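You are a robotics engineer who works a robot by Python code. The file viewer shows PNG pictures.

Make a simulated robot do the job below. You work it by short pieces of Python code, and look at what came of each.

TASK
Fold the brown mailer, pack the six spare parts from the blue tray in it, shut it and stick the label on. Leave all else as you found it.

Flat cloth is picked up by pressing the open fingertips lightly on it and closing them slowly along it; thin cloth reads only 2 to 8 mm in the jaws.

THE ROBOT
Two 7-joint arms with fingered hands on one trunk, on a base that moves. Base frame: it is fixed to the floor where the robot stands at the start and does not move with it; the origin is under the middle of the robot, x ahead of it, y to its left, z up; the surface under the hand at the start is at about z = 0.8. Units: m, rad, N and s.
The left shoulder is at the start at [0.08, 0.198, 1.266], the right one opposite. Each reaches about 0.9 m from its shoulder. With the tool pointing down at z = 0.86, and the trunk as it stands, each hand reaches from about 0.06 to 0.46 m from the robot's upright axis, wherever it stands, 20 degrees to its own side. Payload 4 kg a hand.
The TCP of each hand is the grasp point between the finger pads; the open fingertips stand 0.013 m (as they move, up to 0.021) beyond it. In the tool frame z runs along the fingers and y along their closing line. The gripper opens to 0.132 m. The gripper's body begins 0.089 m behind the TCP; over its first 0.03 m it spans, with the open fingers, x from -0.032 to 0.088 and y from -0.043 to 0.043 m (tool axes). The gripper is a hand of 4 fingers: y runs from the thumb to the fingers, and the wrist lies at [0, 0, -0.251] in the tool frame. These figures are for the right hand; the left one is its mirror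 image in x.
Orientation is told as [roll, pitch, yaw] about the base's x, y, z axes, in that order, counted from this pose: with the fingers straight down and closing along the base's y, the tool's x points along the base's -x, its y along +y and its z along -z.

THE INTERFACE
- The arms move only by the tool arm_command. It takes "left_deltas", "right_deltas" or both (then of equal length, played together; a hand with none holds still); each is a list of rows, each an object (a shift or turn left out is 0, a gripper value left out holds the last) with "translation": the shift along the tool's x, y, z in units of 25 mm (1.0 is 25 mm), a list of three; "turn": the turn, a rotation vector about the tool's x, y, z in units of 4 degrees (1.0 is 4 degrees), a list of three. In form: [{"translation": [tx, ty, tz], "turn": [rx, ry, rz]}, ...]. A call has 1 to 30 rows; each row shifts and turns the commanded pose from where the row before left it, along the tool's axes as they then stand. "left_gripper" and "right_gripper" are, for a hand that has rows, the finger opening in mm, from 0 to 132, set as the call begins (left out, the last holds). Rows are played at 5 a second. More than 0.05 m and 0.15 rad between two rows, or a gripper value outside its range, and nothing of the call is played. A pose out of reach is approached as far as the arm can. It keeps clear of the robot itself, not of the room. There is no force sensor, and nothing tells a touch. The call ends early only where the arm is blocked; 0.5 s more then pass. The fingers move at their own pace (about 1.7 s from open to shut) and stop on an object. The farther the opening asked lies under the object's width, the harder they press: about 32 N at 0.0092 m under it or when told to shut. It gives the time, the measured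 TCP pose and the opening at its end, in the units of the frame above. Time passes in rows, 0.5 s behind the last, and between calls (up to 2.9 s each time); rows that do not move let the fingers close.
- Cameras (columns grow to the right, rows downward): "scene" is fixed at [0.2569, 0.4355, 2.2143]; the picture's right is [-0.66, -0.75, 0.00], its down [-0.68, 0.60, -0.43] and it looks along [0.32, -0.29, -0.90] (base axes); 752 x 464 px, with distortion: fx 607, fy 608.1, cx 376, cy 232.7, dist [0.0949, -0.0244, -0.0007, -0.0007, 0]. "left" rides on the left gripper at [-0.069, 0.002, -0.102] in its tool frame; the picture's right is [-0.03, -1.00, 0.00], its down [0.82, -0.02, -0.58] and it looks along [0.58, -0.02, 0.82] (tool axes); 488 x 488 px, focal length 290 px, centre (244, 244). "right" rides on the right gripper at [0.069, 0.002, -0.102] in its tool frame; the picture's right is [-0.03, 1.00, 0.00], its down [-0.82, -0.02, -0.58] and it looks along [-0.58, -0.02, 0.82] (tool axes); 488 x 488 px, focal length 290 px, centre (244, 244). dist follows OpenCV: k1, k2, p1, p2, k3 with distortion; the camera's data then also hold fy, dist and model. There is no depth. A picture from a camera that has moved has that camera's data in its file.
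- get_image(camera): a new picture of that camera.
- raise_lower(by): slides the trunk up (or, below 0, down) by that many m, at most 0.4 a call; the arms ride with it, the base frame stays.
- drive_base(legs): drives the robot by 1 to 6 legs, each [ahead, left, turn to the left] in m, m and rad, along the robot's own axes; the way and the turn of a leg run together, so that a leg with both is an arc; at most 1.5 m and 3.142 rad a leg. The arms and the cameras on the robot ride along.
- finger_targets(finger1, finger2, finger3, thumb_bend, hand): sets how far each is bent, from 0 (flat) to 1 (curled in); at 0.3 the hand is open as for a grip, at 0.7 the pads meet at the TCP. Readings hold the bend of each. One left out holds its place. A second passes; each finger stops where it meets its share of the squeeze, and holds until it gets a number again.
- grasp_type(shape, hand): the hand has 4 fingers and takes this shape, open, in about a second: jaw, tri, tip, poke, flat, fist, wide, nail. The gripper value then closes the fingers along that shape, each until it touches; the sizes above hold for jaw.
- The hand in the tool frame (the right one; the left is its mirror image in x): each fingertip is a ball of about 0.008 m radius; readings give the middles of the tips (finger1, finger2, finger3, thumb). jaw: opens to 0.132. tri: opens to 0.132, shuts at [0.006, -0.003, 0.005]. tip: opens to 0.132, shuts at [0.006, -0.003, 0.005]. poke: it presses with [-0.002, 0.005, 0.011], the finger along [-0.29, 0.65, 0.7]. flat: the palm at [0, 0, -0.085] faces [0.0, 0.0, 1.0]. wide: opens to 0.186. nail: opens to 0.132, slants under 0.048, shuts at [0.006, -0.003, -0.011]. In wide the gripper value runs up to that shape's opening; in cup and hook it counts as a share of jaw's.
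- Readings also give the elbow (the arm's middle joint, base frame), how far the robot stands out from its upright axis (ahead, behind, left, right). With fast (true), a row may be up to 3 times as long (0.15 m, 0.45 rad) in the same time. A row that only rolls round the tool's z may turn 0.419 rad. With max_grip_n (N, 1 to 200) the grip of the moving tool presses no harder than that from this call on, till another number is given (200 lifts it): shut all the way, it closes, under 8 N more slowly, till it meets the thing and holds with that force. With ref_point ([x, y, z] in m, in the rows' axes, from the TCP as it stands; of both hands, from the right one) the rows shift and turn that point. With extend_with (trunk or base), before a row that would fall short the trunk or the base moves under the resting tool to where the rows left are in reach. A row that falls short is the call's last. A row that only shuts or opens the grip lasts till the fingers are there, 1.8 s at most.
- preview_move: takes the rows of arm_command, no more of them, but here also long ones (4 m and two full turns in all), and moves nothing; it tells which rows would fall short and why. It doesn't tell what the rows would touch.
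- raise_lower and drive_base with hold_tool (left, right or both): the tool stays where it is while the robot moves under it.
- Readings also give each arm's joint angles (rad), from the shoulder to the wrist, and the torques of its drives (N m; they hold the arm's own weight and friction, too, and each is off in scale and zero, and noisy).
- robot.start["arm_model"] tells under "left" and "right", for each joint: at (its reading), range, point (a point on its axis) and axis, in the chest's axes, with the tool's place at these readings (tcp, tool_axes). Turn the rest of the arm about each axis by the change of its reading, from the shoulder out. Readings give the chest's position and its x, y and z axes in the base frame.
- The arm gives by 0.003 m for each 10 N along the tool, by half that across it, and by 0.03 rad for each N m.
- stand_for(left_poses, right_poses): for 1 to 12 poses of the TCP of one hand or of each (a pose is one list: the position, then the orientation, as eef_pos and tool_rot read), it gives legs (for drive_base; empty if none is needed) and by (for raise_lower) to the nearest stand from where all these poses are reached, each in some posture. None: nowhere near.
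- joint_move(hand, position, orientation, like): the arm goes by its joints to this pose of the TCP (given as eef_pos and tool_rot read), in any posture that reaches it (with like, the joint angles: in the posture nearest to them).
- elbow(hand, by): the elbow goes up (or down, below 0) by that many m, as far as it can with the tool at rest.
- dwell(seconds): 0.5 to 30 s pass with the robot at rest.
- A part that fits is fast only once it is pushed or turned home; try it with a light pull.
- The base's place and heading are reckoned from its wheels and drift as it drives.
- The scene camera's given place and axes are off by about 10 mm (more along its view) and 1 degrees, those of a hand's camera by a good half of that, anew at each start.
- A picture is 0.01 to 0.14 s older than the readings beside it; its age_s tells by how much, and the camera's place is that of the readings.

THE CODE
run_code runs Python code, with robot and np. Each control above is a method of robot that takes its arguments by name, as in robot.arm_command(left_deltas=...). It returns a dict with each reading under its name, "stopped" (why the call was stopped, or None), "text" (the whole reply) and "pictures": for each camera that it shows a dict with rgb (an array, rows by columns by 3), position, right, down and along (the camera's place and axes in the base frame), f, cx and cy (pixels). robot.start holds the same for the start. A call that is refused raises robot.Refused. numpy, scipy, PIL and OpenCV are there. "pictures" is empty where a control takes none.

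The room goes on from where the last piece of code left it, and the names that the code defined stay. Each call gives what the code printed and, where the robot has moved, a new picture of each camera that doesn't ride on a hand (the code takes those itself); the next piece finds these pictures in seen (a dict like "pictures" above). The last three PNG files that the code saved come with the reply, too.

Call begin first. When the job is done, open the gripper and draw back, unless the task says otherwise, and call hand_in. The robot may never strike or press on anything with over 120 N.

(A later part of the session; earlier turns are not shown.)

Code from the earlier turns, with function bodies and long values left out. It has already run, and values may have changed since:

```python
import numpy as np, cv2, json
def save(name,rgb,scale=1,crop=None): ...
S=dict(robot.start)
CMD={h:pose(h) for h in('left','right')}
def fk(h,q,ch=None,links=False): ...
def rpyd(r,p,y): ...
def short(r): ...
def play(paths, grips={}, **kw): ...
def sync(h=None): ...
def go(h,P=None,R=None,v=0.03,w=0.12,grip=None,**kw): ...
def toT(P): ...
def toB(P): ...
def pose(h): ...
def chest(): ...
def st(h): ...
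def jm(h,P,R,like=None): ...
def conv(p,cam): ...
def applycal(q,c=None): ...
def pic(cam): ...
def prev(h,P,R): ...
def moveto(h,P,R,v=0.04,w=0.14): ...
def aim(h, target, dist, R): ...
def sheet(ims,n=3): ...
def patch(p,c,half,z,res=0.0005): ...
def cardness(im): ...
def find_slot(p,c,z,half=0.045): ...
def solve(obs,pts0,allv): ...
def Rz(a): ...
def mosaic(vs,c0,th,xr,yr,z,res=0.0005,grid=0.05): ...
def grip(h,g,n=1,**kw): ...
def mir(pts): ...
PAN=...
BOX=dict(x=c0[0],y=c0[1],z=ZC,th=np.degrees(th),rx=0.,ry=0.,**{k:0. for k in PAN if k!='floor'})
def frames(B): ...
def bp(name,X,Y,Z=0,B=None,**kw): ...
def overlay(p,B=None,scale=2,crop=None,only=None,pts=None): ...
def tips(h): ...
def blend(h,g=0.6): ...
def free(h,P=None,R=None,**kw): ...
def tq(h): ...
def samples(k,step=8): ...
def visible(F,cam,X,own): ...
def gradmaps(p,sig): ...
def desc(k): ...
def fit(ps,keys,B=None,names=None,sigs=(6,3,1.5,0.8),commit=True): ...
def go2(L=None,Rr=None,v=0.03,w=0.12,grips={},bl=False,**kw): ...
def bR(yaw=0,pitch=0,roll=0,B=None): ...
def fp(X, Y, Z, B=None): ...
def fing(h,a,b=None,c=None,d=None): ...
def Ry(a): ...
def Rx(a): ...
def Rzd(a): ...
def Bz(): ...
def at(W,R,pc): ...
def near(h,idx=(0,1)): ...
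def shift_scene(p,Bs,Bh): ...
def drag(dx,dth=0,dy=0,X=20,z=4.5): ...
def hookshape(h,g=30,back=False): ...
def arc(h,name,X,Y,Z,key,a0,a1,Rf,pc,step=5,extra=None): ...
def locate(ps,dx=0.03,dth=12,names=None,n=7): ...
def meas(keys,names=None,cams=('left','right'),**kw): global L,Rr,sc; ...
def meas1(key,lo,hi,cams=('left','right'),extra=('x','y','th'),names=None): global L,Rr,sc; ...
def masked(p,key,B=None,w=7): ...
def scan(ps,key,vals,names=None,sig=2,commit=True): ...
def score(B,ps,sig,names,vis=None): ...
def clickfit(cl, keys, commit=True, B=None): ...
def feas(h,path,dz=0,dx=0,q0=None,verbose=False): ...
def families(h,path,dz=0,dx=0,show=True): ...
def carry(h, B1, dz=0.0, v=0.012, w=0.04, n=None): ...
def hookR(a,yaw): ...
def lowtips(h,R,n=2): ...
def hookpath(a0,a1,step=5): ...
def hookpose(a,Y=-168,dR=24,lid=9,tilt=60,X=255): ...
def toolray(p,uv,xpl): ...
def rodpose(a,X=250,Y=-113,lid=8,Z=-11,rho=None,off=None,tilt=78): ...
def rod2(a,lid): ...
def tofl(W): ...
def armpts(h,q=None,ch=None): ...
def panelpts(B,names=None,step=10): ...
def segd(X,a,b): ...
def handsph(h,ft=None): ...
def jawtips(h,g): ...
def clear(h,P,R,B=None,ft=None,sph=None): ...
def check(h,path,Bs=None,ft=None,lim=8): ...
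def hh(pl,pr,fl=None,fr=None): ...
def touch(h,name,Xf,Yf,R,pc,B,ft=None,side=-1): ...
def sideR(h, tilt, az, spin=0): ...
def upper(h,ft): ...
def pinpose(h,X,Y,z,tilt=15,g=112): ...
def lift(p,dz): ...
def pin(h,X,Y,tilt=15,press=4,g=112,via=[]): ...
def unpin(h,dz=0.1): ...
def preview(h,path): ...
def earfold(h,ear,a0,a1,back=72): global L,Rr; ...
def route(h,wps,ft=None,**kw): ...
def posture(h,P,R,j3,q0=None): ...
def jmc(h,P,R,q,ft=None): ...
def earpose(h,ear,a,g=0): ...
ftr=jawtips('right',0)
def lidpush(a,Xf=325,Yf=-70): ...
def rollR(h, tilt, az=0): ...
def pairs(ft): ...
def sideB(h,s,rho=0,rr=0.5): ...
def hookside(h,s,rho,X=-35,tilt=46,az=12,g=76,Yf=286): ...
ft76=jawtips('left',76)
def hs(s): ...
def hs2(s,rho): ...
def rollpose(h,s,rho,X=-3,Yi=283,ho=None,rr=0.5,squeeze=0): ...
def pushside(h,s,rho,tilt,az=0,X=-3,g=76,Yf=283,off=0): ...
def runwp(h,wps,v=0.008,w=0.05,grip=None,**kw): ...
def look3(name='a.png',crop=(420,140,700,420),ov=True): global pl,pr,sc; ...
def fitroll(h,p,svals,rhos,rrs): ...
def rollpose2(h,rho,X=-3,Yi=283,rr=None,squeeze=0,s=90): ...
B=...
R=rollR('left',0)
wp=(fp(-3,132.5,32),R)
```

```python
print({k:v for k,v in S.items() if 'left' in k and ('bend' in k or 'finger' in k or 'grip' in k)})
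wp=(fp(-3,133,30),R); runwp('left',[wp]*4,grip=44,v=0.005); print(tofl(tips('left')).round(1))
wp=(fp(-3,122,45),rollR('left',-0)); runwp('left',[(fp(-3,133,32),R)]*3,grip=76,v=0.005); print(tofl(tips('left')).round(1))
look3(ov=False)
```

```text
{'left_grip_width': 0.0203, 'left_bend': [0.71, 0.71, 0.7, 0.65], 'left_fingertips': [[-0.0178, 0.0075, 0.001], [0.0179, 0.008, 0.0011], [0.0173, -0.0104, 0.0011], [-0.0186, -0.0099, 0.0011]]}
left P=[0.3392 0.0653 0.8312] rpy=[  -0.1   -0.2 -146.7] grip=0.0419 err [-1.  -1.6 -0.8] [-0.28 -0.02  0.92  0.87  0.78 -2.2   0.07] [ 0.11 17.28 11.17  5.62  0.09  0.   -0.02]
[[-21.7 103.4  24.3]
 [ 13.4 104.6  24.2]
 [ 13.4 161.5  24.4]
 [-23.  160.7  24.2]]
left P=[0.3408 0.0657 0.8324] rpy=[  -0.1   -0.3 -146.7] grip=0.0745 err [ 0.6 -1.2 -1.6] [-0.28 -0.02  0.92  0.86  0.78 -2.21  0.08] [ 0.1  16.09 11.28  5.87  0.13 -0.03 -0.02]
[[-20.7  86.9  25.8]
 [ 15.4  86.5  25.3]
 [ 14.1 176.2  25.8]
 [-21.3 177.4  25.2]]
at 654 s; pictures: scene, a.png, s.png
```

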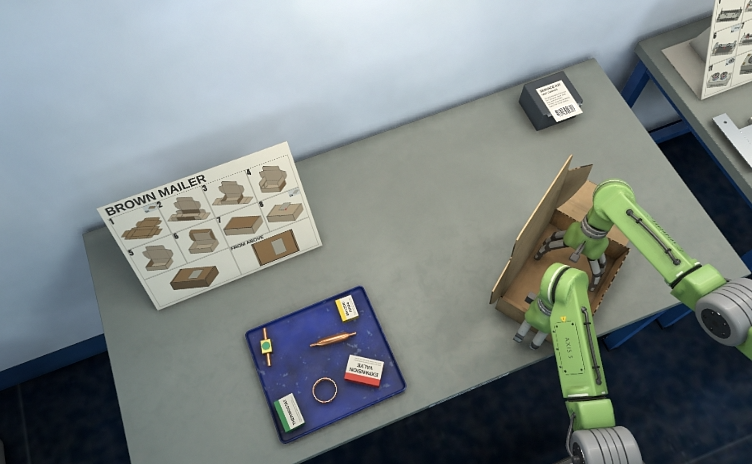

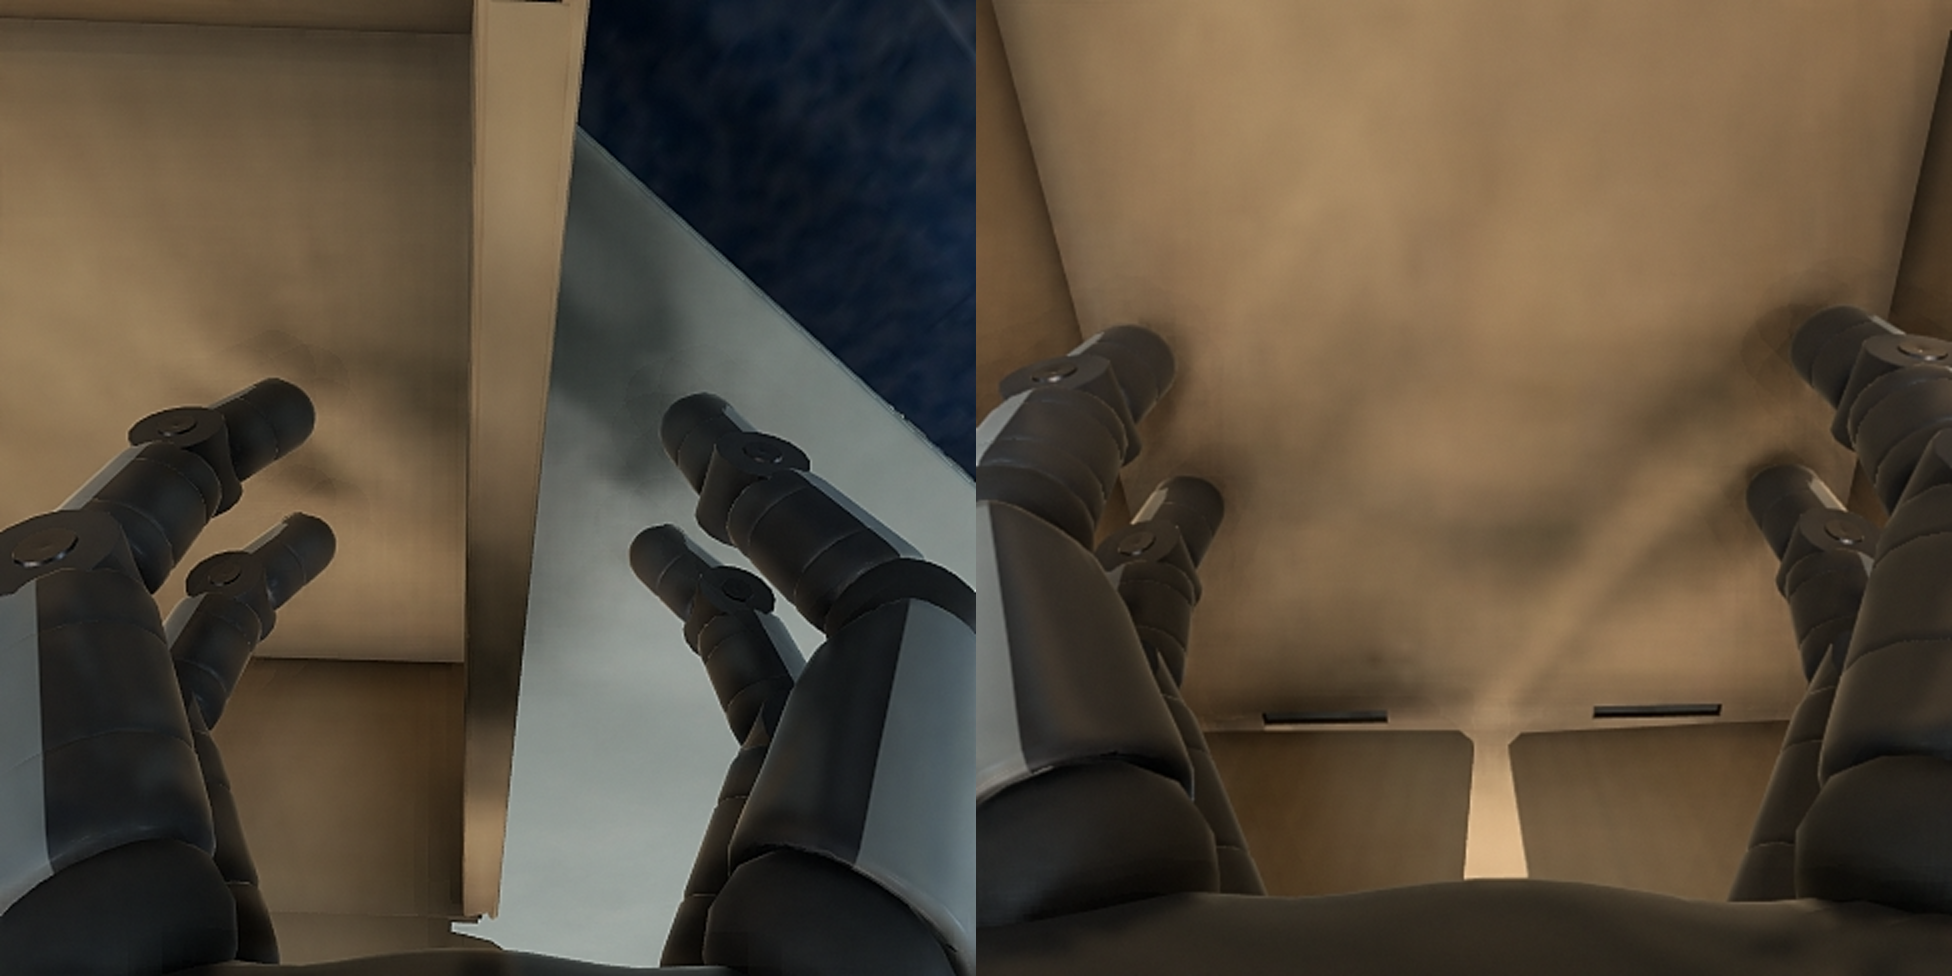

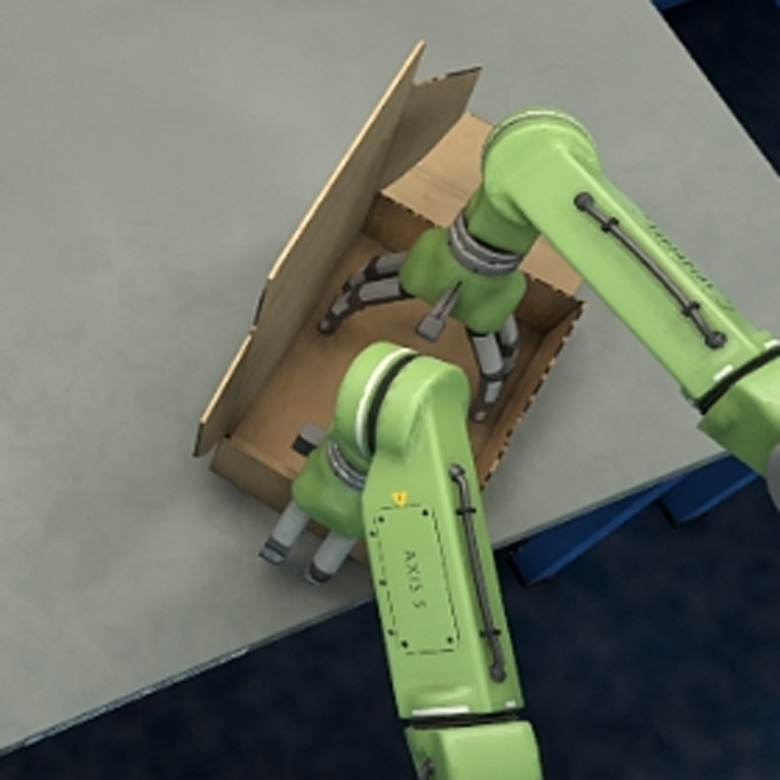

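```python
BOX.update(front=88.5,back=88.5,eFL=90,eBL=90)
R=rollR('left',0); runwp('left',[(fp(-3,134,32),R)]*7,grip=0,v=0.005,max_grip_n=35); print(tofl(tips('left')).round(1))
unpin('right',0.11)
pr=pic('right'); sc=pic('scene')
scan([sc],'lid',np.arange(-10,8,1.0))
def lidR(h,tilt,az=0,spin=0):
    s_=1 if h=='right' else -1
    return Bz()@Rzd(az)@Ry(-tilt)@rpyd(0,0,-90+spin)
print(lidR('right',50)[:,2]@Bz())
def lidback(a,tilt,u=150,Y=-10,az=-15,off=0):
    B={**BOX,'lid':a}; R=lidR('right',tilt,az); P,R=touch('right','lid',170+u,Y,R,ftr.mean(0),B,ftr,side=1)
    return P+frames(B)['lid'][0][:,2]*off/1000,R
for a,t in [(0,55),(-20,50),(-40,45),(-62,40)]:
    wp=lidback(a,t); w,Q=feas('right',[wp]); print(a,tofl(wp[0]).round(0),wp[0],round(w,4),Q.round(2),hh(CMD['left'],wp,None,ftr),{k:v for k,v in clear('right',*wp,{**BOX,'lid':a},ftr).items() if v[0]<15})
save('a.png',np.hstack([overlay(pr),cv2.resize(overlay(sc,scale=3,crop=(420,140,700,420)),(976,976))]))
```

```text
left P=[0.34   0.0664 0.8327] rpy=[  -0.1   -0.3 -146.7] grip=0.0263 err [ 0.3 -1.3 -1.3] [-0.28 -0.02  0.92  0.87  0.78 -2.21  0.08] [ 0.01 16.22 11.51  5.9   0.11 -0.02 -0.04]
[[-22.3 110.9  25.7]
 [ 15.3 110.6  25.4]
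 [ 14.5 155.   25.7]
 [-21.4 152.4  25.9]]
right P=[ 0.4371 -0.0805  0.8258] rpy=[ -0.1  15.1 -57.3] grip=0.1222 err [-0.3  0.3 -0.7]
right P=[ 0.4359 -0.0804  0.9196] rpy=[  0.1  15.  -57.4] grip=0.1224 err [-1.4  0.4 -1.9]
lid peaks [(-5.0, np.float64(23.1)), (7.0, np.float64(6.5))]
[ 0.766  -0.     -0.6428]
0 [[ 77.  -9. 231.]] [ 0.4847 -0.0084  1.0332] 0.0002 [[-0.32 -0.11  0.92  1.3   0.38 -1.35  0.38]] (-21, 'wrist', 'cam') {'lid': (0, 'tip0'), 'tuck': (5, 'dist0')}
-20 [[132.  -9. 226.]] [0.5305 0.0213 1.0281] 0.0 [[-0.35  0.17  0.81  1.08  0.37 -1.4   0.43]] (15, 'wrist', 'cam') {'lid': (0, 'tip0'), 'tuck': (8, 'dist0')}
-40 [[181.  -9. 202.]] [0.572  0.0482 1.0037] 0.0 [[-0.37  0.46  0.6   0.87  0.34 -1.35  0.43]] (28, 'wrist', 'wrist') {'lid': (0, 'tip0'), 'tuck': (9, 'dist0')}
-62 [[220.  -9. 160.]] [0.6044 0.0692 0.9615] 0.0001 [[-0.38  0.78  0.3   0.63  0.28 -1.2   0.4 ]] (30, 'wrist', 'wrist') {'lid': (0, 'tip3'), 'tuck': (12, 'tip0')}
at 658 s; pictures: scene, a.png
```

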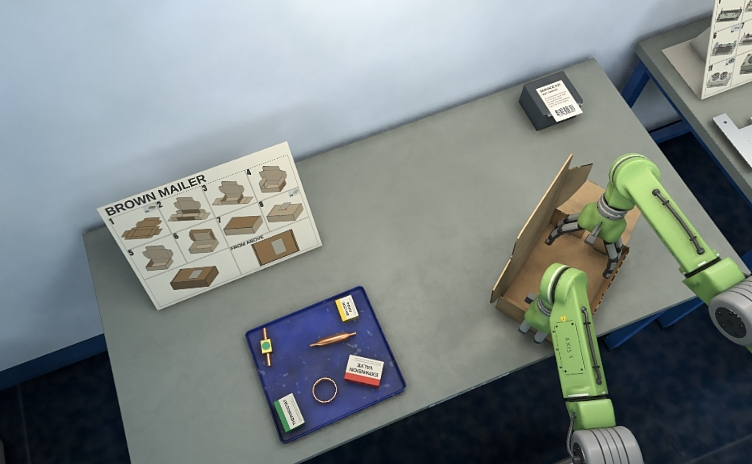

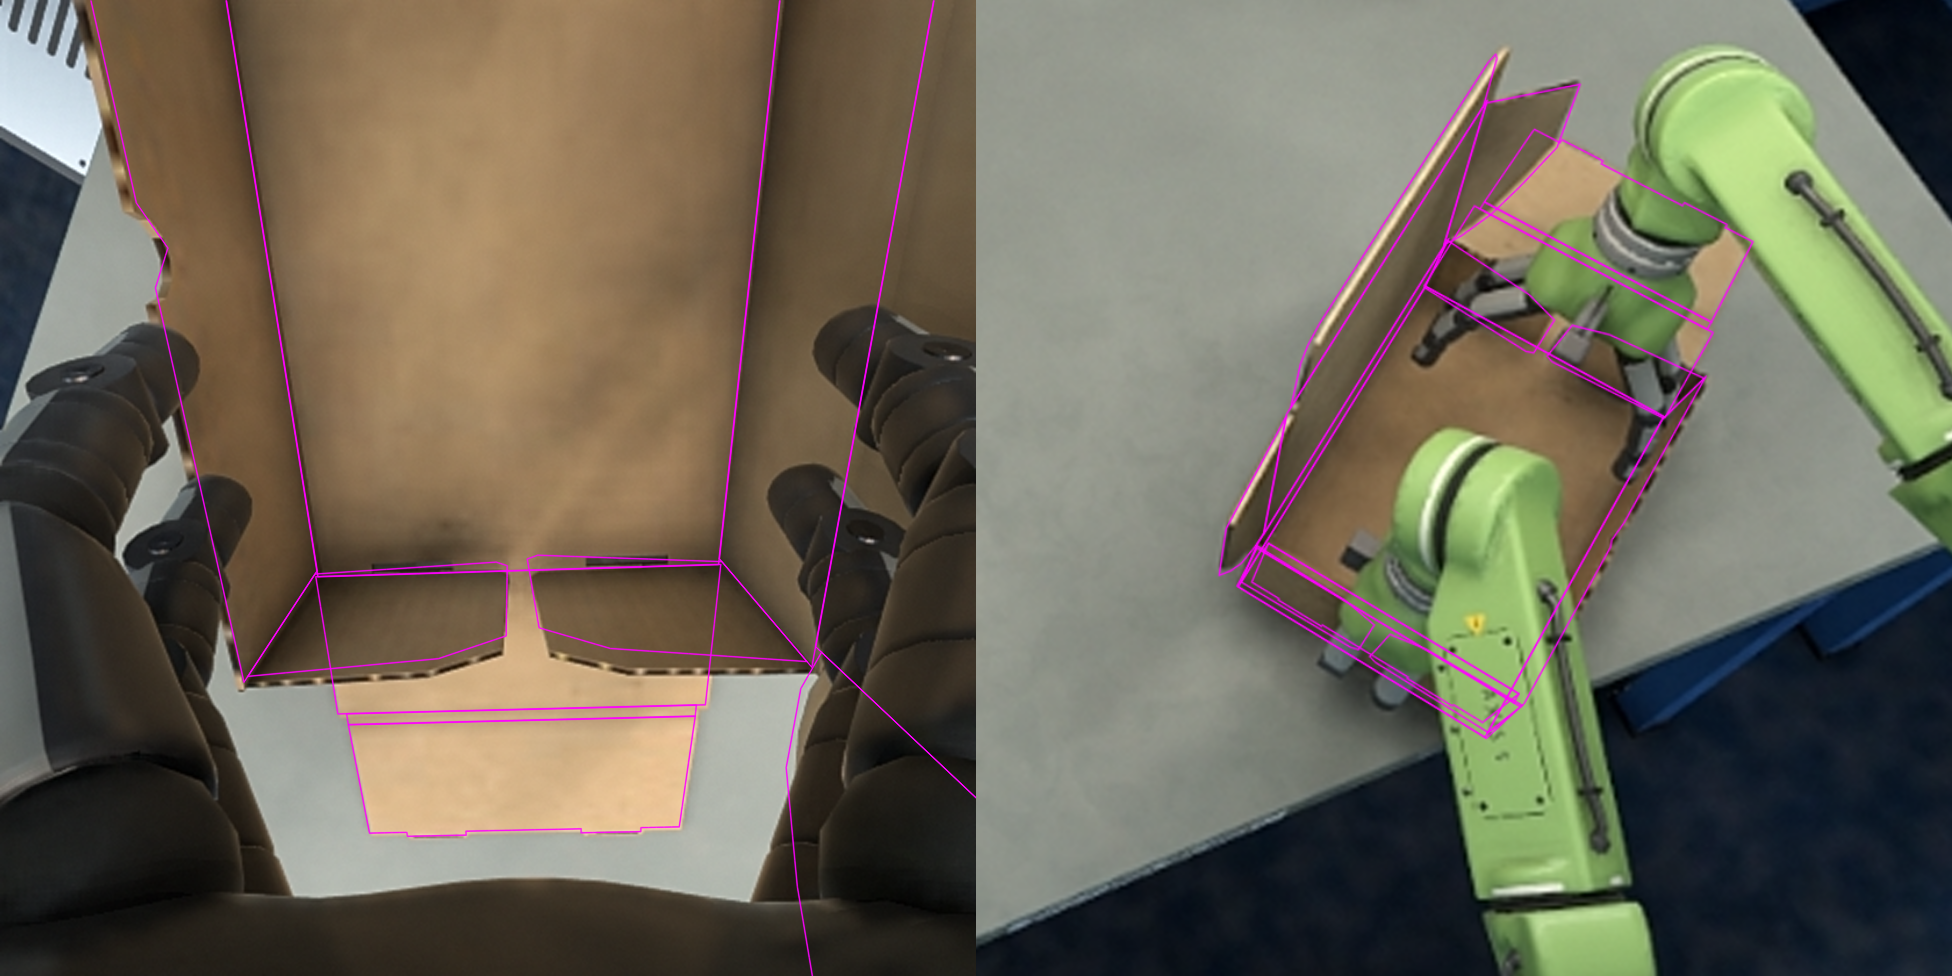

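```python
BOX.update(eFR=89,eBR=89)
def lidback(a,tilt,u=150,Y=-10,az=-15,off=0,spin=0):
    B={**BOX,'lid':a}; R=lidR('right',tilt,az,spin); P,R=touch('right','lid',170+u,Y,R,ftr.mean(0),B,ftr,side=1)
    return P+frames(B)['lid'][0][:,2]*off/1000,R
for az,Y,spin in [(20,-15,0),(30,-10,0),(25,-10,-40),(25,0,-90)]:
    print(az,Y,spin)
    for a,t,off in [(-5,55,25),(-20,50,0),(-40,45,0),(-62,42,0)]:
        wp=lidback(a,t,az=az,Y=Y,spin=spin,off=off); w,Q=feas('right',[wp]); print('  ',a,tofl(wp[0]).round(0),round(w,4),Q.round(2),hh(CMD['left'],wp,None,ftr),{k:v for k,v in clear('right',*wp,{**BOX,'lid':a},ftr).items() if v[0]<15})
print(S['left_grip_width'],S['right_joint angles'])
```

```text
20 -15 0
   -5 [[ 65. -16. 235.]] 0.0 [[-0.03  0.06  0.88  1.11  1.21 -1.65 -0.29]] (49, 'wrist', 'cam') {}
   -20 [[131. -16. 227.]] 0.0001 [[-0.12  0.38  0.68  0.92  1.08 -1.6  -0.28]] (43, 'wrist', 'cam') {'lid': (0, 'tip1'), 'tuck': (8, 'dist1')}
   -40 [[180. -16. 202.]] 0.0001 [[-0.18  0.68  0.42  0.74  0.97 -1.49 -0.34]] (64, 'wrist', 'cam') {'lid': (0, 'tip1'), 'tuck': (9, 'dist1')}
   -62 [[219. -16. 160.]] 0.0 [[-0.21  1.08  0.03  0.45  0.87 -1.22 -0.54]] (98, 'wrist', 'cam') {'lid': (0, 'tip2'), 'tuck': (12, 'tip1')}
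30 -10 0
   -5 [[ 63. -12. 235.]] 0.0 [[ 0.    0.16  0.85  1.    1.38 -1.78 -0.4 ]] (66, 'wrist', 'cam') {}
   -20 [[129. -12. 227.]] 0.0001 [[-0.08  0.48  0.62  0.82  1.24 -1.7  -0.42]] (56, 'wrist', 'cam') {'lid': (0, 'tip1'), 'tuck': (7, 'dist1')}
   -40 [[179. -12. 204.]] 0.0 [[-0.15  0.82  0.32  0.63  1.1  -1.56 -0.52]] (71, 'wrist', 'cam') {'lid': (0, 'tip2'), 'tuck': (8, 'dist1')}
   -62 [[219. -12. 162.]] 0.019 [[-0.19  1.22 -0.15  0.45  0.98 -1.31 -0.71]] (101, 'wrist', 'cam') {'lid': (0, 'tip2'), 'tuck': (10, 'tip1')}
25 -10 -40
   -5 [[ 69. -12. 234.]] 0.0 [[-0.02  0.06  1.    0.91  1.27 -1.66  0.3 ]] (62, 'wrist', 'cam') {}
   -20 [[132. -12. 226.]] 0.0 [[-0.11  0.39  0.77  0.75  1.15 -1.6   0.3 ]] (70, 'wrist', 'cam') {'lid': (0, 'tip1'), 'tuck': (9, 'dist0')}
   -40 [[180. -11. 203.]] 0.0 [[-0.16  0.71  0.47  0.6   1.03 -1.5   0.25]] (94, 'wrist', 'cam') {'lid': (0, 'tip1'), 'tuck': (14, 'tip0')}
   -62 [[219. -11. 162.]] 0.0002 [[-0.2   1.26 -0.12  0.31  0.94 -1.17 -0.02]] (124, 'wrist', 'cam') {'lid': (0, 'tip2')}
25 0 -90
   -5 [[ 64.  -2. 235.]] 0.0 [[-0.03 -0.06  1.27  0.69  1.25 -1.58  1.09]] (54, 'wrist', 'mid3') {}
   -20 [[131.  -2. 227.]] 0.0002 [[-0.12  0.31  0.99  0.55  1.12 -1.53  1.12]] (81, 'wrist', 'body') {'lid': (0, 'tip0'), 'tuck': (5, 'tip0')}
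   -40 [[182.  -1. 201.]] 0.0002 [[-0.18  0.67  0.63  0.43  1.01 -1.43  1.08]] (101, 'wrist', 'body') {'lid': (0, 'tip0'), 'tuck': (4, 'tip0')}
   -62 [[219.  -1. 162.]] 0.0 [[-0.22  1.14  0.06  0.28  0.93 -1.19  0.89]] (117, 'wrist', 'wrist') {'lid': (0, 'tip1'), 'tuck': (13, 'tip0')}
0.0065 [-0.115, 0.588, 0.709, 0.403, 1.065, -2.274, 0.41]
at 658 s; pictures: none, as the robot has not moved
```

```python
kw=dict(az=22,Y=-15,spin=-20)
grip('right',0,6,max_grip_n=200) if False else None
r=play({'right':[CMD['right']]*8},{'right':0}); print(S['right_grip_width'],S['left_grip_width'])
s0=lidback(-5,55,off=25,**kw)
mid=(fp(20,-45,200),lidR('right',35,15,-10))
ok=route('right',[mid,s0],ftr)
if ok:
    seq=[lidback(a,np.interp(-a,[5,62],[55,45]),**kw) for a in (-5,-15,-25,-35,-45,-53,-60)]
    path=[];cur=CMD['right']
    print(preview('right',seq))
    runwp('right',seq[:4],v=0.012); BOX.update(lid=-35); look3()
```

```text
0.0 0.0066
  clearance right 10 {}
right P=[ 0.4803 -0.0216  1.0357] rpy=[ 53.1  16.2 -46.6] grip=0.0000 err [ 0.3 -1.1 -0.8] [-0.02  0.07  0.92  1.06  1.24 -1.68  0.04]
True
right P=[0.5658 0.0359 1.0126] rpy=[ 48.2  15.2 -48.4] grip=0.0000 err [0.4 0.7 0.5] [-0.15  0.53  0.62  0.68  1.05 -1.45 -0.08] [-1.03 15.59 14.18  5.95  0.8   0.73  0.01]
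at 669 s; pictures: scene, a.png, s.png
```

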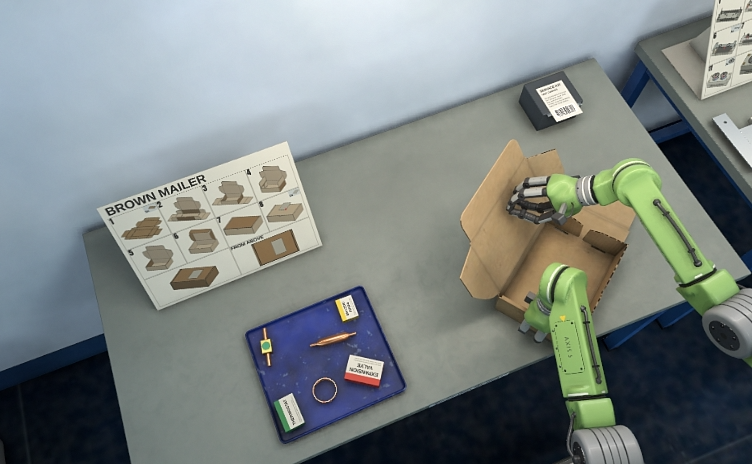

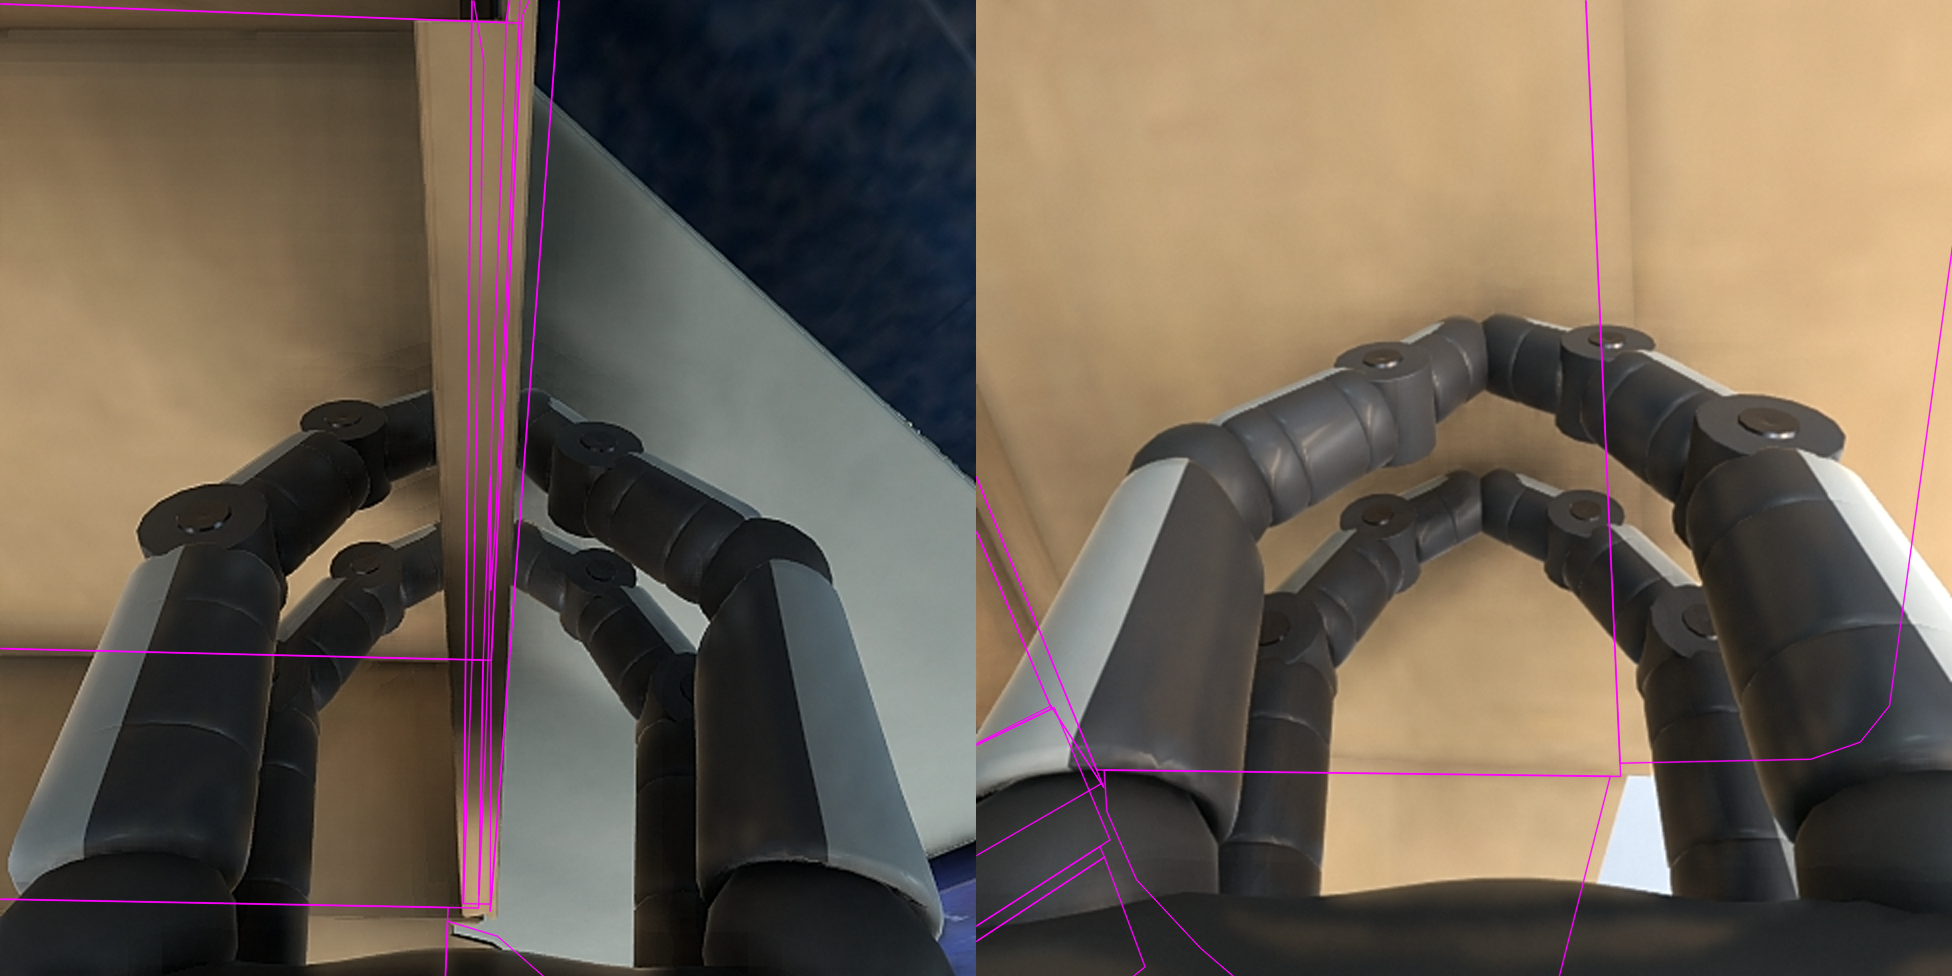

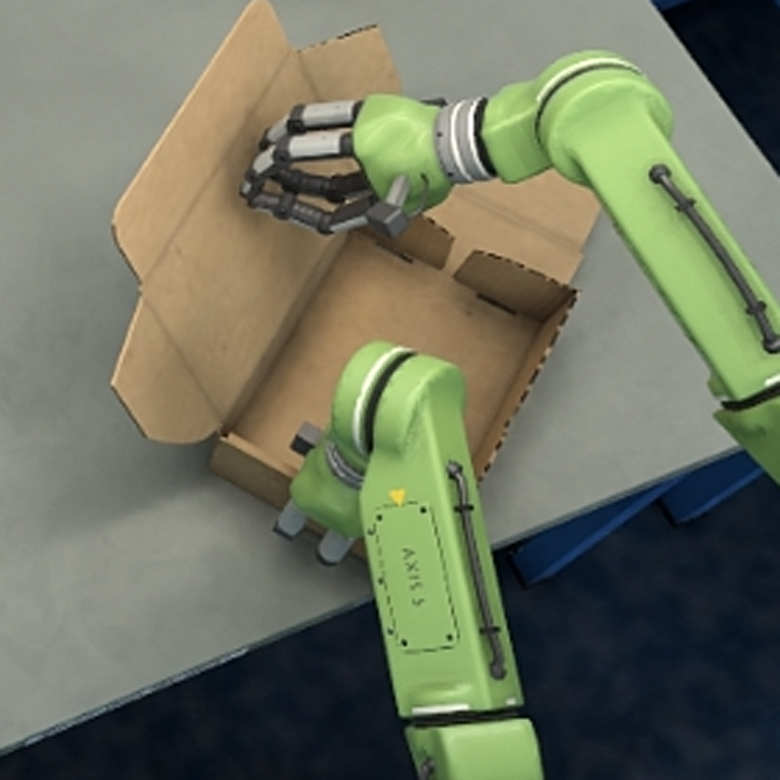

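```python
runwp('right',seq[4:],v=0.012)
back=[lidback(a,np.interp(-a,[5,62],[55,45]),**kw) for a in (-50,-40,-30,-20,-10)]
runwp('right',back,v=0.02)
sc=pic('scene'); scan([sc],'lid',np.arange(-60,0,1.0)); 
save('a.png',overlay(sc,scale=3,crop=(420,120,700,420)))
```

```text
right P=[0.6059 0.062  0.9683] rpy=[ 43.7  14.1 -49.2] grip=0.0000 err [1.1 1.2 0.2] [-0.19  0.95  0.22  0.39  0.95 -1.21 -0.27] [-0.92 17.64 13.5   5.5   0.51  0.35  0.04]
right P=[0.5124 0.0003 1.0345] rpy=[ 52.3  16.2 -47.3] grip=0.0000 err [ 0.3 -0.   1.5] [-0.07  0.21  0.87  0.9   1.17 -1.58 -0.01] [-0.54 13.37 13.65  5.5   1.    0.53 -0.03]
lid peaks [(-37.0, np.float64(26.4)), (-1.0, np.float64(6.3)), (-23.0, np.float64(4.1))]
at 673 s; pictures: scene, a.png
```

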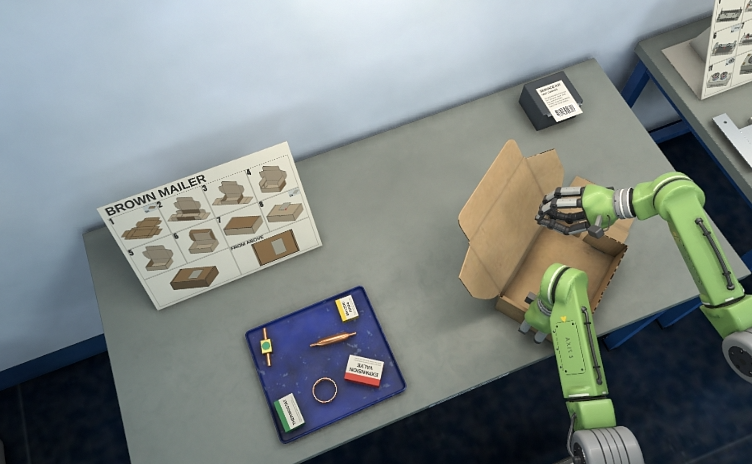

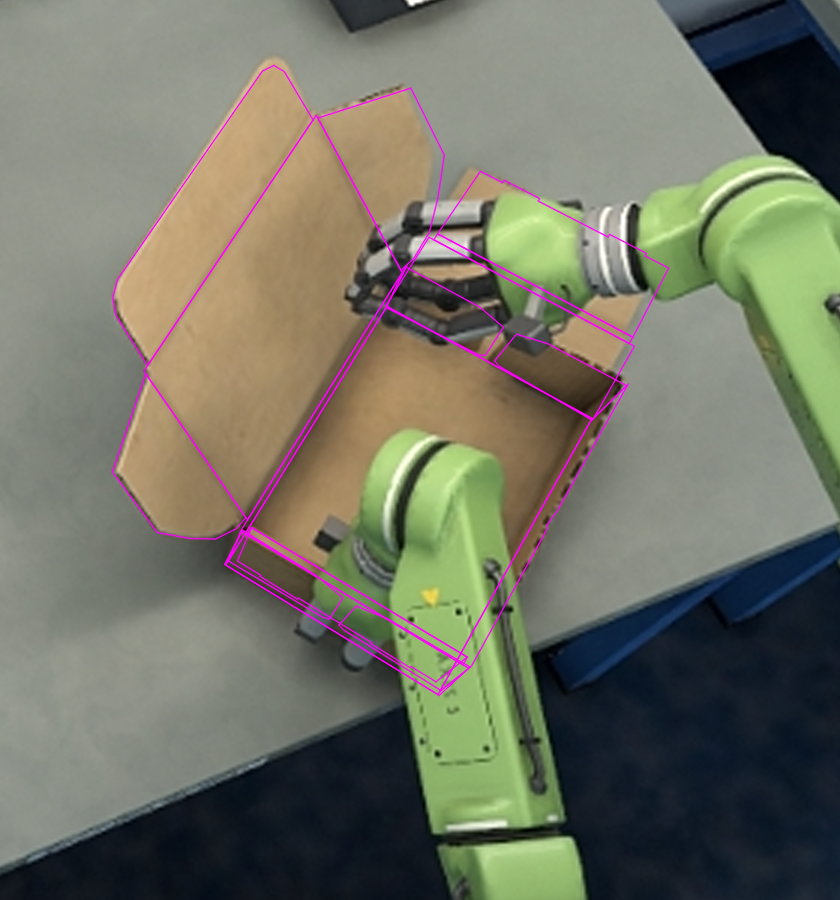

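```python
fit([sc],['x','y','th','lid','dR'],sigs=(2,1.2,0.8))
print(tofl([bp('dR',X,Y) for X,Y in PAN['dR'][3]]).round(0))
print(tofl(tips('left')).round(1))
def carrypath(h,B1,n=12,B0=None,P0R0=None):
    B0=B0 or BOX; P0,R0=P0R0 or CMD[h]; R_,t_=frames(B0)['floor']; pr_=R_.T@(P0-t_); Rr_=R_.T@R0; ks=['x','y','z','th','rx','ry']; path=[]
    for s_ in np.linspace(0,1,n+1)[1:]:
        R_,t_=frames({**B0,**{k:B0[k]+s_*(B1[k]-B0[k]) for k in ks}})['floor']; path.append((R_@pr_+t_,R_@Rr_))
    return path
B1={**BOX,'x':0.4145,'y':0.040,'th':-35}
pa=carrypath('left',B1,8)
for dz in (0,-0.04,-0.08):
    w,Q=feas('left',pa,dz); print(dz,round(w,4)); print(Q.round(2))
print(chest()[0]); print(preview('left',pa))
```

```text
fit {'x': 0.4197, 'y': -0.0405, 'th': 33.5, 'lid': -35.4, 'dR': 27.6} 61.1
[[  96. -127.   80.]
 [  93. -139.   86.]
 [  94. -156.  103.]
 [ 102. -172.  128.]
 [ 115. -189.  160.]
 [ 158. -189.  217.]
 [ 199. -127.  218.]]
[[-26.1 122.5  27.3]
 [ 10.  122.5  26.7]
 [ 10.6 142.2  25.9]
 [-25.8 142.   26.9]]
0 0.0001
[[-0.23  0.04  0.86  0.85  0.76 -2.17 -0.15]
 [-0.18  0.12  0.79  0.83  0.75 -2.16 -0.35]
 [-0.15  0.2   0.72  0.8   0.74 -2.14 -0.55]
 [-0.12  0.3   0.64  0.76  0.72 -2.1  -0.75]
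 [-0.1   0.41  0.54  0.72  0.69 -2.06 -0.95]
 [-0.08  0.53  0.44  0.66  0.66 -2.   -1.14]
 [-0.07  0.66  0.33  0.59  0.62 -1.93 -1.34]
 [-0.07  0.81  0.2   0.51  0.58 -1.84 -1.54]]
-0.04 0.0
[[-0.23  0.02  0.98  0.84  0.85 -2.31 -0.06]
 [-0.18  0.09  0.9   0.83  0.84 -2.3  -0.26]
 [-0.15  0.18  0.82  0.81  0.83 -2.28 -0.46]
 [-0.12  0.28  0.73  0.78  0.81 -2.25 -0.66]
 [-0.1   0.39  0.63  0.75  0.78 -2.21 -0.86]
 [-0.08  0.51  0.53  0.71  0.75 -2.16 -1.05]
 [-0.07  0.63  0.42  0.66  0.72 -2.1  -1.25]
 [-0.07  0.76  0.3   0.59  0.67 -2.02 -1.44]]
-0.08 0.0
[[-0.23  0.01  1.09  0.81  0.95 -2.45  0.04]
 [-0.18  0.09  1.01  0.81  0.94 -2.45 -0.16]
 [-0.15  0.18  0.91  0.8   0.94 -2.44 -0.36]
 [-0.12  0.28  0.81  0.79  0.92 -2.41 -0.55]
 [-0.1   0.39  0.7   0.77  0.89 -2.37 -0.75]
 [-0.08  0.51  0.59  0.74  0.86 -2.33 -0.95]
 [-0.07  0.62  0.47  0.71  0.82 -2.27 -1.15]
 [-0.07  0.74  0.36  0.66  0.77 -2.19 -1.34]]
[-0.1768 -0.0018  1.3118]
True
at 673 s; pictures: scene
```

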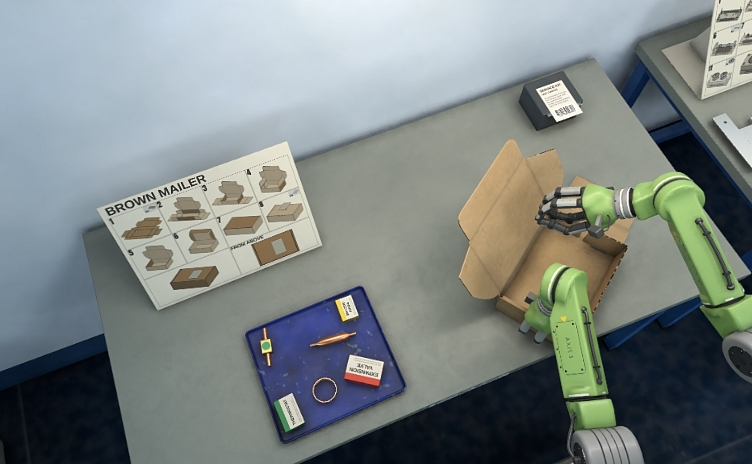

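```python
BOX.update(x=0.4165,y=-0.0422,th=33.6,lid=-36,dR=31)
B1={**BOX,'x':0.4145,'y':0.040,'th':-35}
Rr_=Rzd(-35+20)@Rx(40)@rpyd(0,0,0)
ok=route('right',[(np.array([0.40,-0.15,1.08]),Rzd(-25)@Ry(-25)@Rx(20)),(np.array([0.24,-0.26,1.05]),Rr_)],ftr,grip=76)
if ok:
    go('left',CMD['left'][0]+[0,0,0.001],v=0.005)
    carry('left',B1,w=0.04)
    look3()
```

```text
clearance right 47 {'back': (-22, 'wrist', 22), 'eFR': (4, 'wrist', 23), 'eBR': (-49, 'wrist', 22), 'lid': (-18, 'wrist', 22), 'dR': (-22, 'wrist', 21)}
  PREVIEW right hand would fall short: row 5, 6, 7, 8, 9, 10, 11, 12, 13, 14, 15, 16, 17, 18, 19, 20, 21, 22, 23, 24, 25, 26, 27, 28, 29, 30 (row 5: the arm is stretched; short by 0.006 m and 0.087 rad; the last pose is in reach with the trunk moved by 0.05 m; with exte
  NOT RUN
at 673 s; pictures: scene
```

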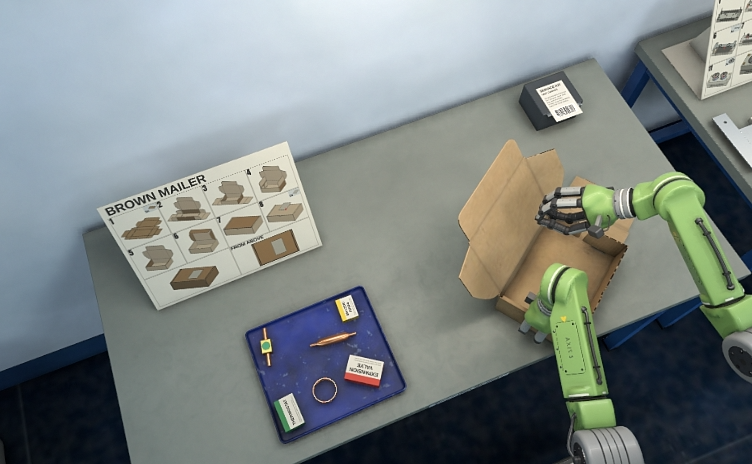

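```python
ok=route('right',[(np.array([0.40,-0.15,1.08]),Rzd(-25)@Ry(-25)@Rx(30)@rpyd(0,0,0)),(np.array([0.26,-0.26,1.05]),Rr_)],ftr,grip=76)
if ok:
    go('left',CMD['left'][0]+[0,0,0.001],v=0.005)
    carry('left',B1,w=0.04)
    look3()
```

```text
clearance right 15 {}
  PREVIEW right hand would fall short: row 15 (row 15: joint 3, 6 at its end (1 is at the shoulder); short by 0.025 m and 0.07 rad; the last pose is in reach with the trunk moved by 0.05 m; with extend_with the robot looks for a place from which the rows are in reach)
  NOT RUN
at 673 s; pictures: scene
```

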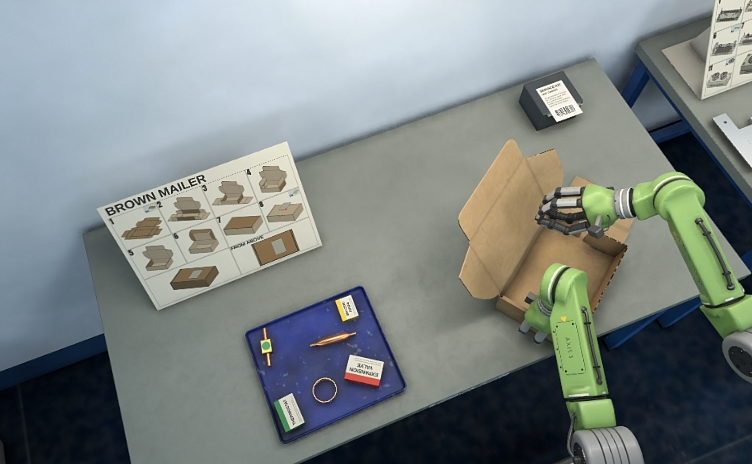

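```python
Rr_=Rzd(-35+5)@Rx(52)@rpyd(0,0,0)
ok=route('right',[(np.array([0.40,-0.15,1.05]),Rzd(-25)@Ry(-25)@Rx(40)@rpyd(0,0,0)),(np.array([0.25,-0.24,1.0]),Rr_)],ftr,grip=76)
if ok:
    print(check('right',[CMD['right']]*8,[{**BOX,**{k:BOX[k]+u*(B1[k]-BOX[k]) for k in('x','y','th')}} for u in np.linspace(0,1,8)],ft76,40))
    go('left',CMD['left'][0]+[0,0,0.001],v=0.005)
    carry('left',B1,w=0.04)
    look3()
```

```text
clearance right 14 {}
right P=[ 0.2494 -0.2398  0.9998] rpy=[ 52.2  -0.1 -30. ] grip=0.0761 err [-0.6  0.2 -0.2] [ 0.7  -0.65  1.32  1.31  2.01 -2.54 -0.33]
  clearance right 8 {}
{}
left P=[0.3397 0.0676 0.8344] rpy=[  -0.1   -0.3 -146.8] grip=0.0067 err [ 0.  -0.1 -0.6]
left P=[0.4895 0.1513 0.8355] rpy=[ -0.1  -0.1 144.3] grip=0.0067
at 684 s; pictures: scene, a.png, s.png
```

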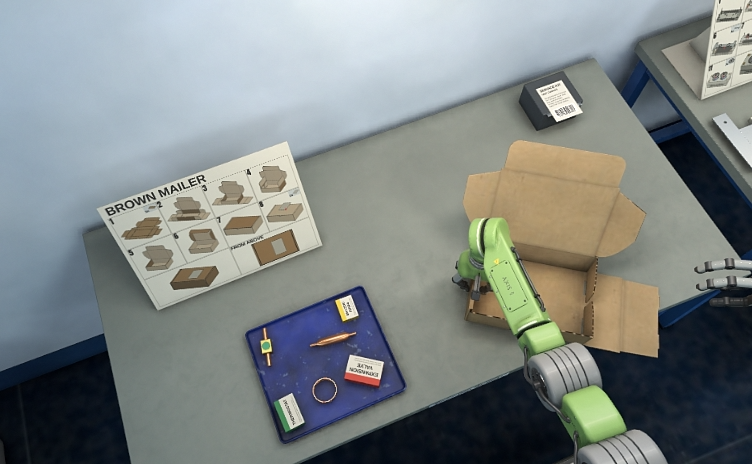

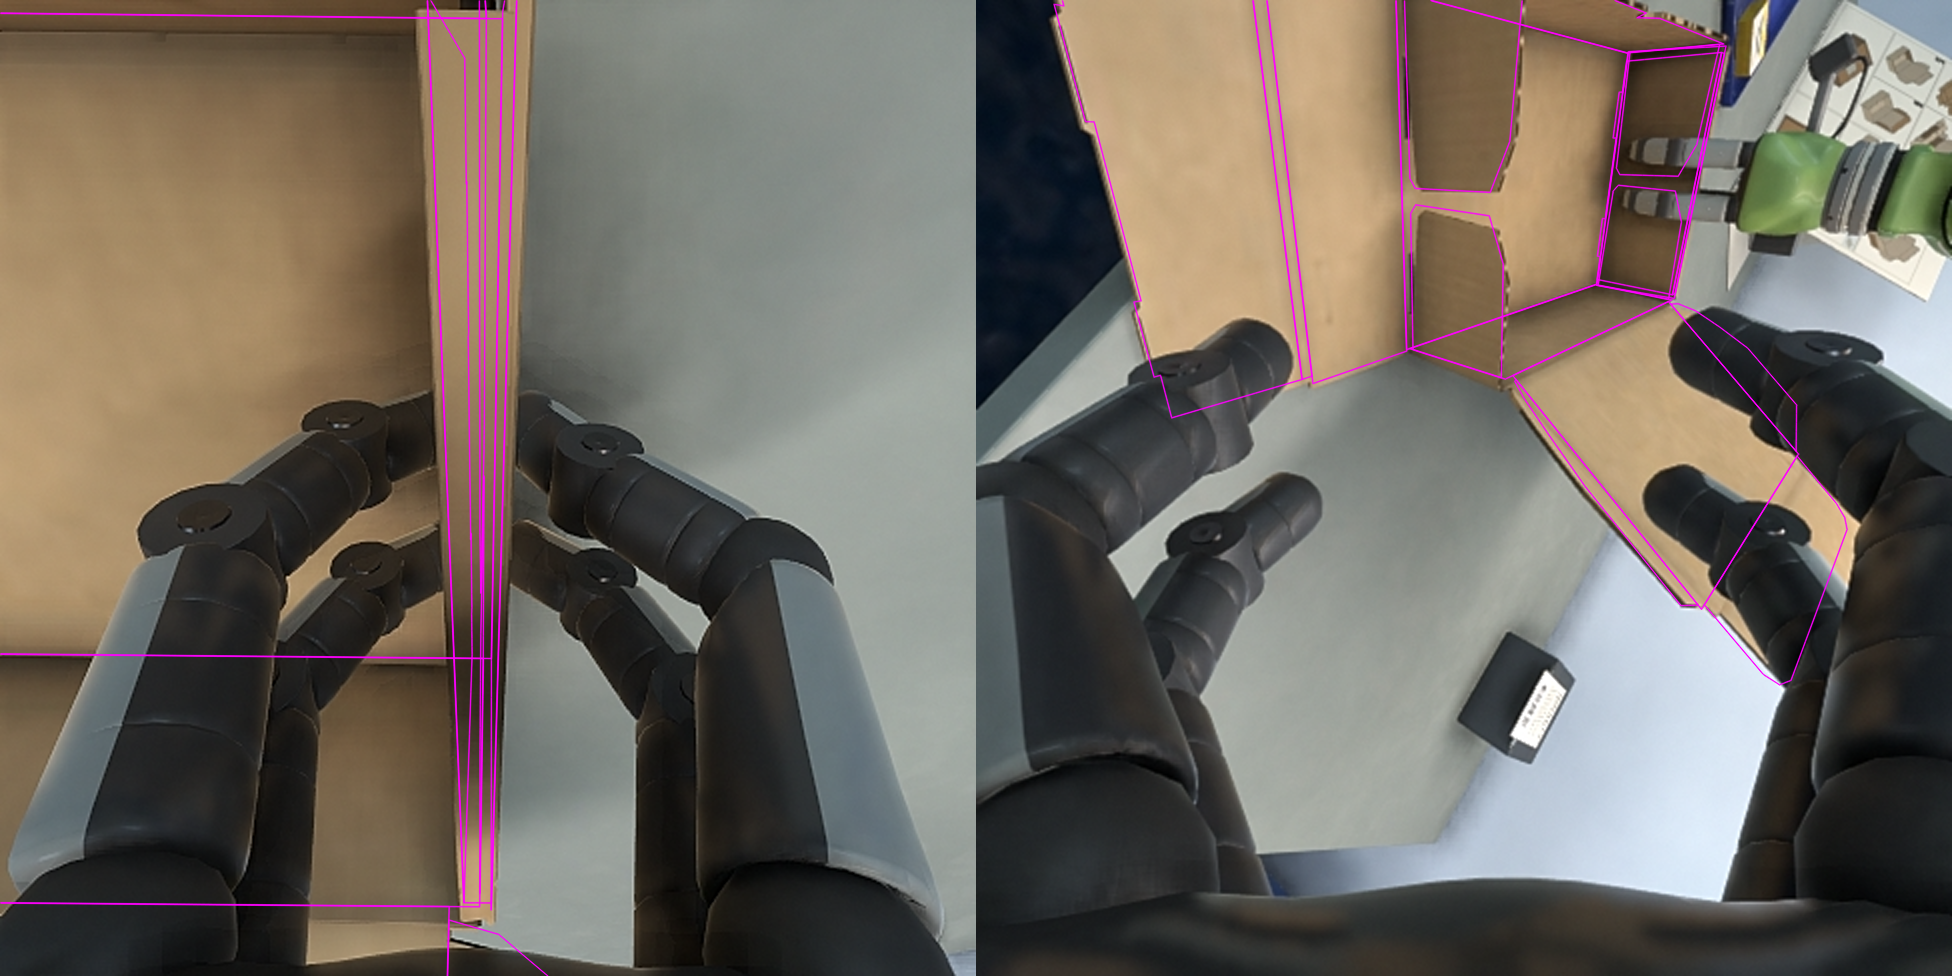

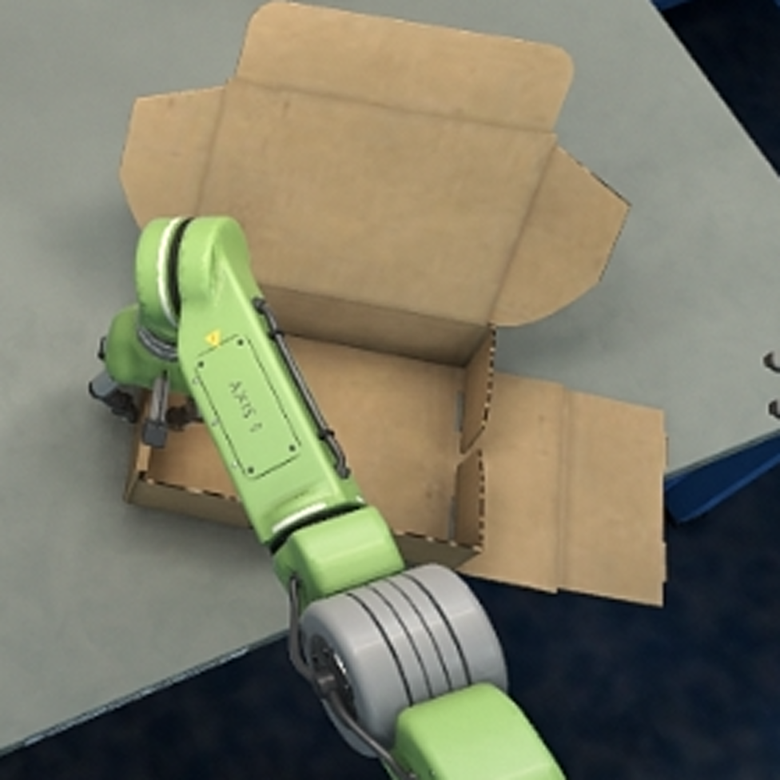

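```python
go('left',CMD['left'][0]-[0,0,0.001],v=0.005)
grip('left',70,5,max_grip_n=200)
free('left',CMD['left'][0]+[0,0,0.085])
pr=pic('right'); fit([pr],['x','y','th','eFR','eBR','lid','dR'],sigs=(3,1.5,0.8))
save('a.png',overlay(pr))
ftp=jawtips('left',124)
print(route('left',[(fp(-3,100,125),sideR('left',8,0,45)),pinpose('left',-3,60,105,15,124),pinpose('left',-3,60,22,15,124)],ftp,run=False) is not None)
```

```text
left P=[0.4881 0.1527 0.8329] rpy=[ -0.1  -0.1 144.3] grip=0.0067 err [-0.7  1.  -1.1]
left P=[0.4893 0.1512 0.9196] rpy=[ -0.1  -0.1 144.3] grip=0.0695 err [ 0.5 -0.5  0.6]
fit {'x': 0.4144, 'y': 0.0371, 'th': -34.4, 'eFR': 95.4, 'eBR': 95.3, 'lid': -31.1, 'dR': 28.1} 97.9
  clearance left 17 {}
True
at 688 s; pictures: scene, a.png
```

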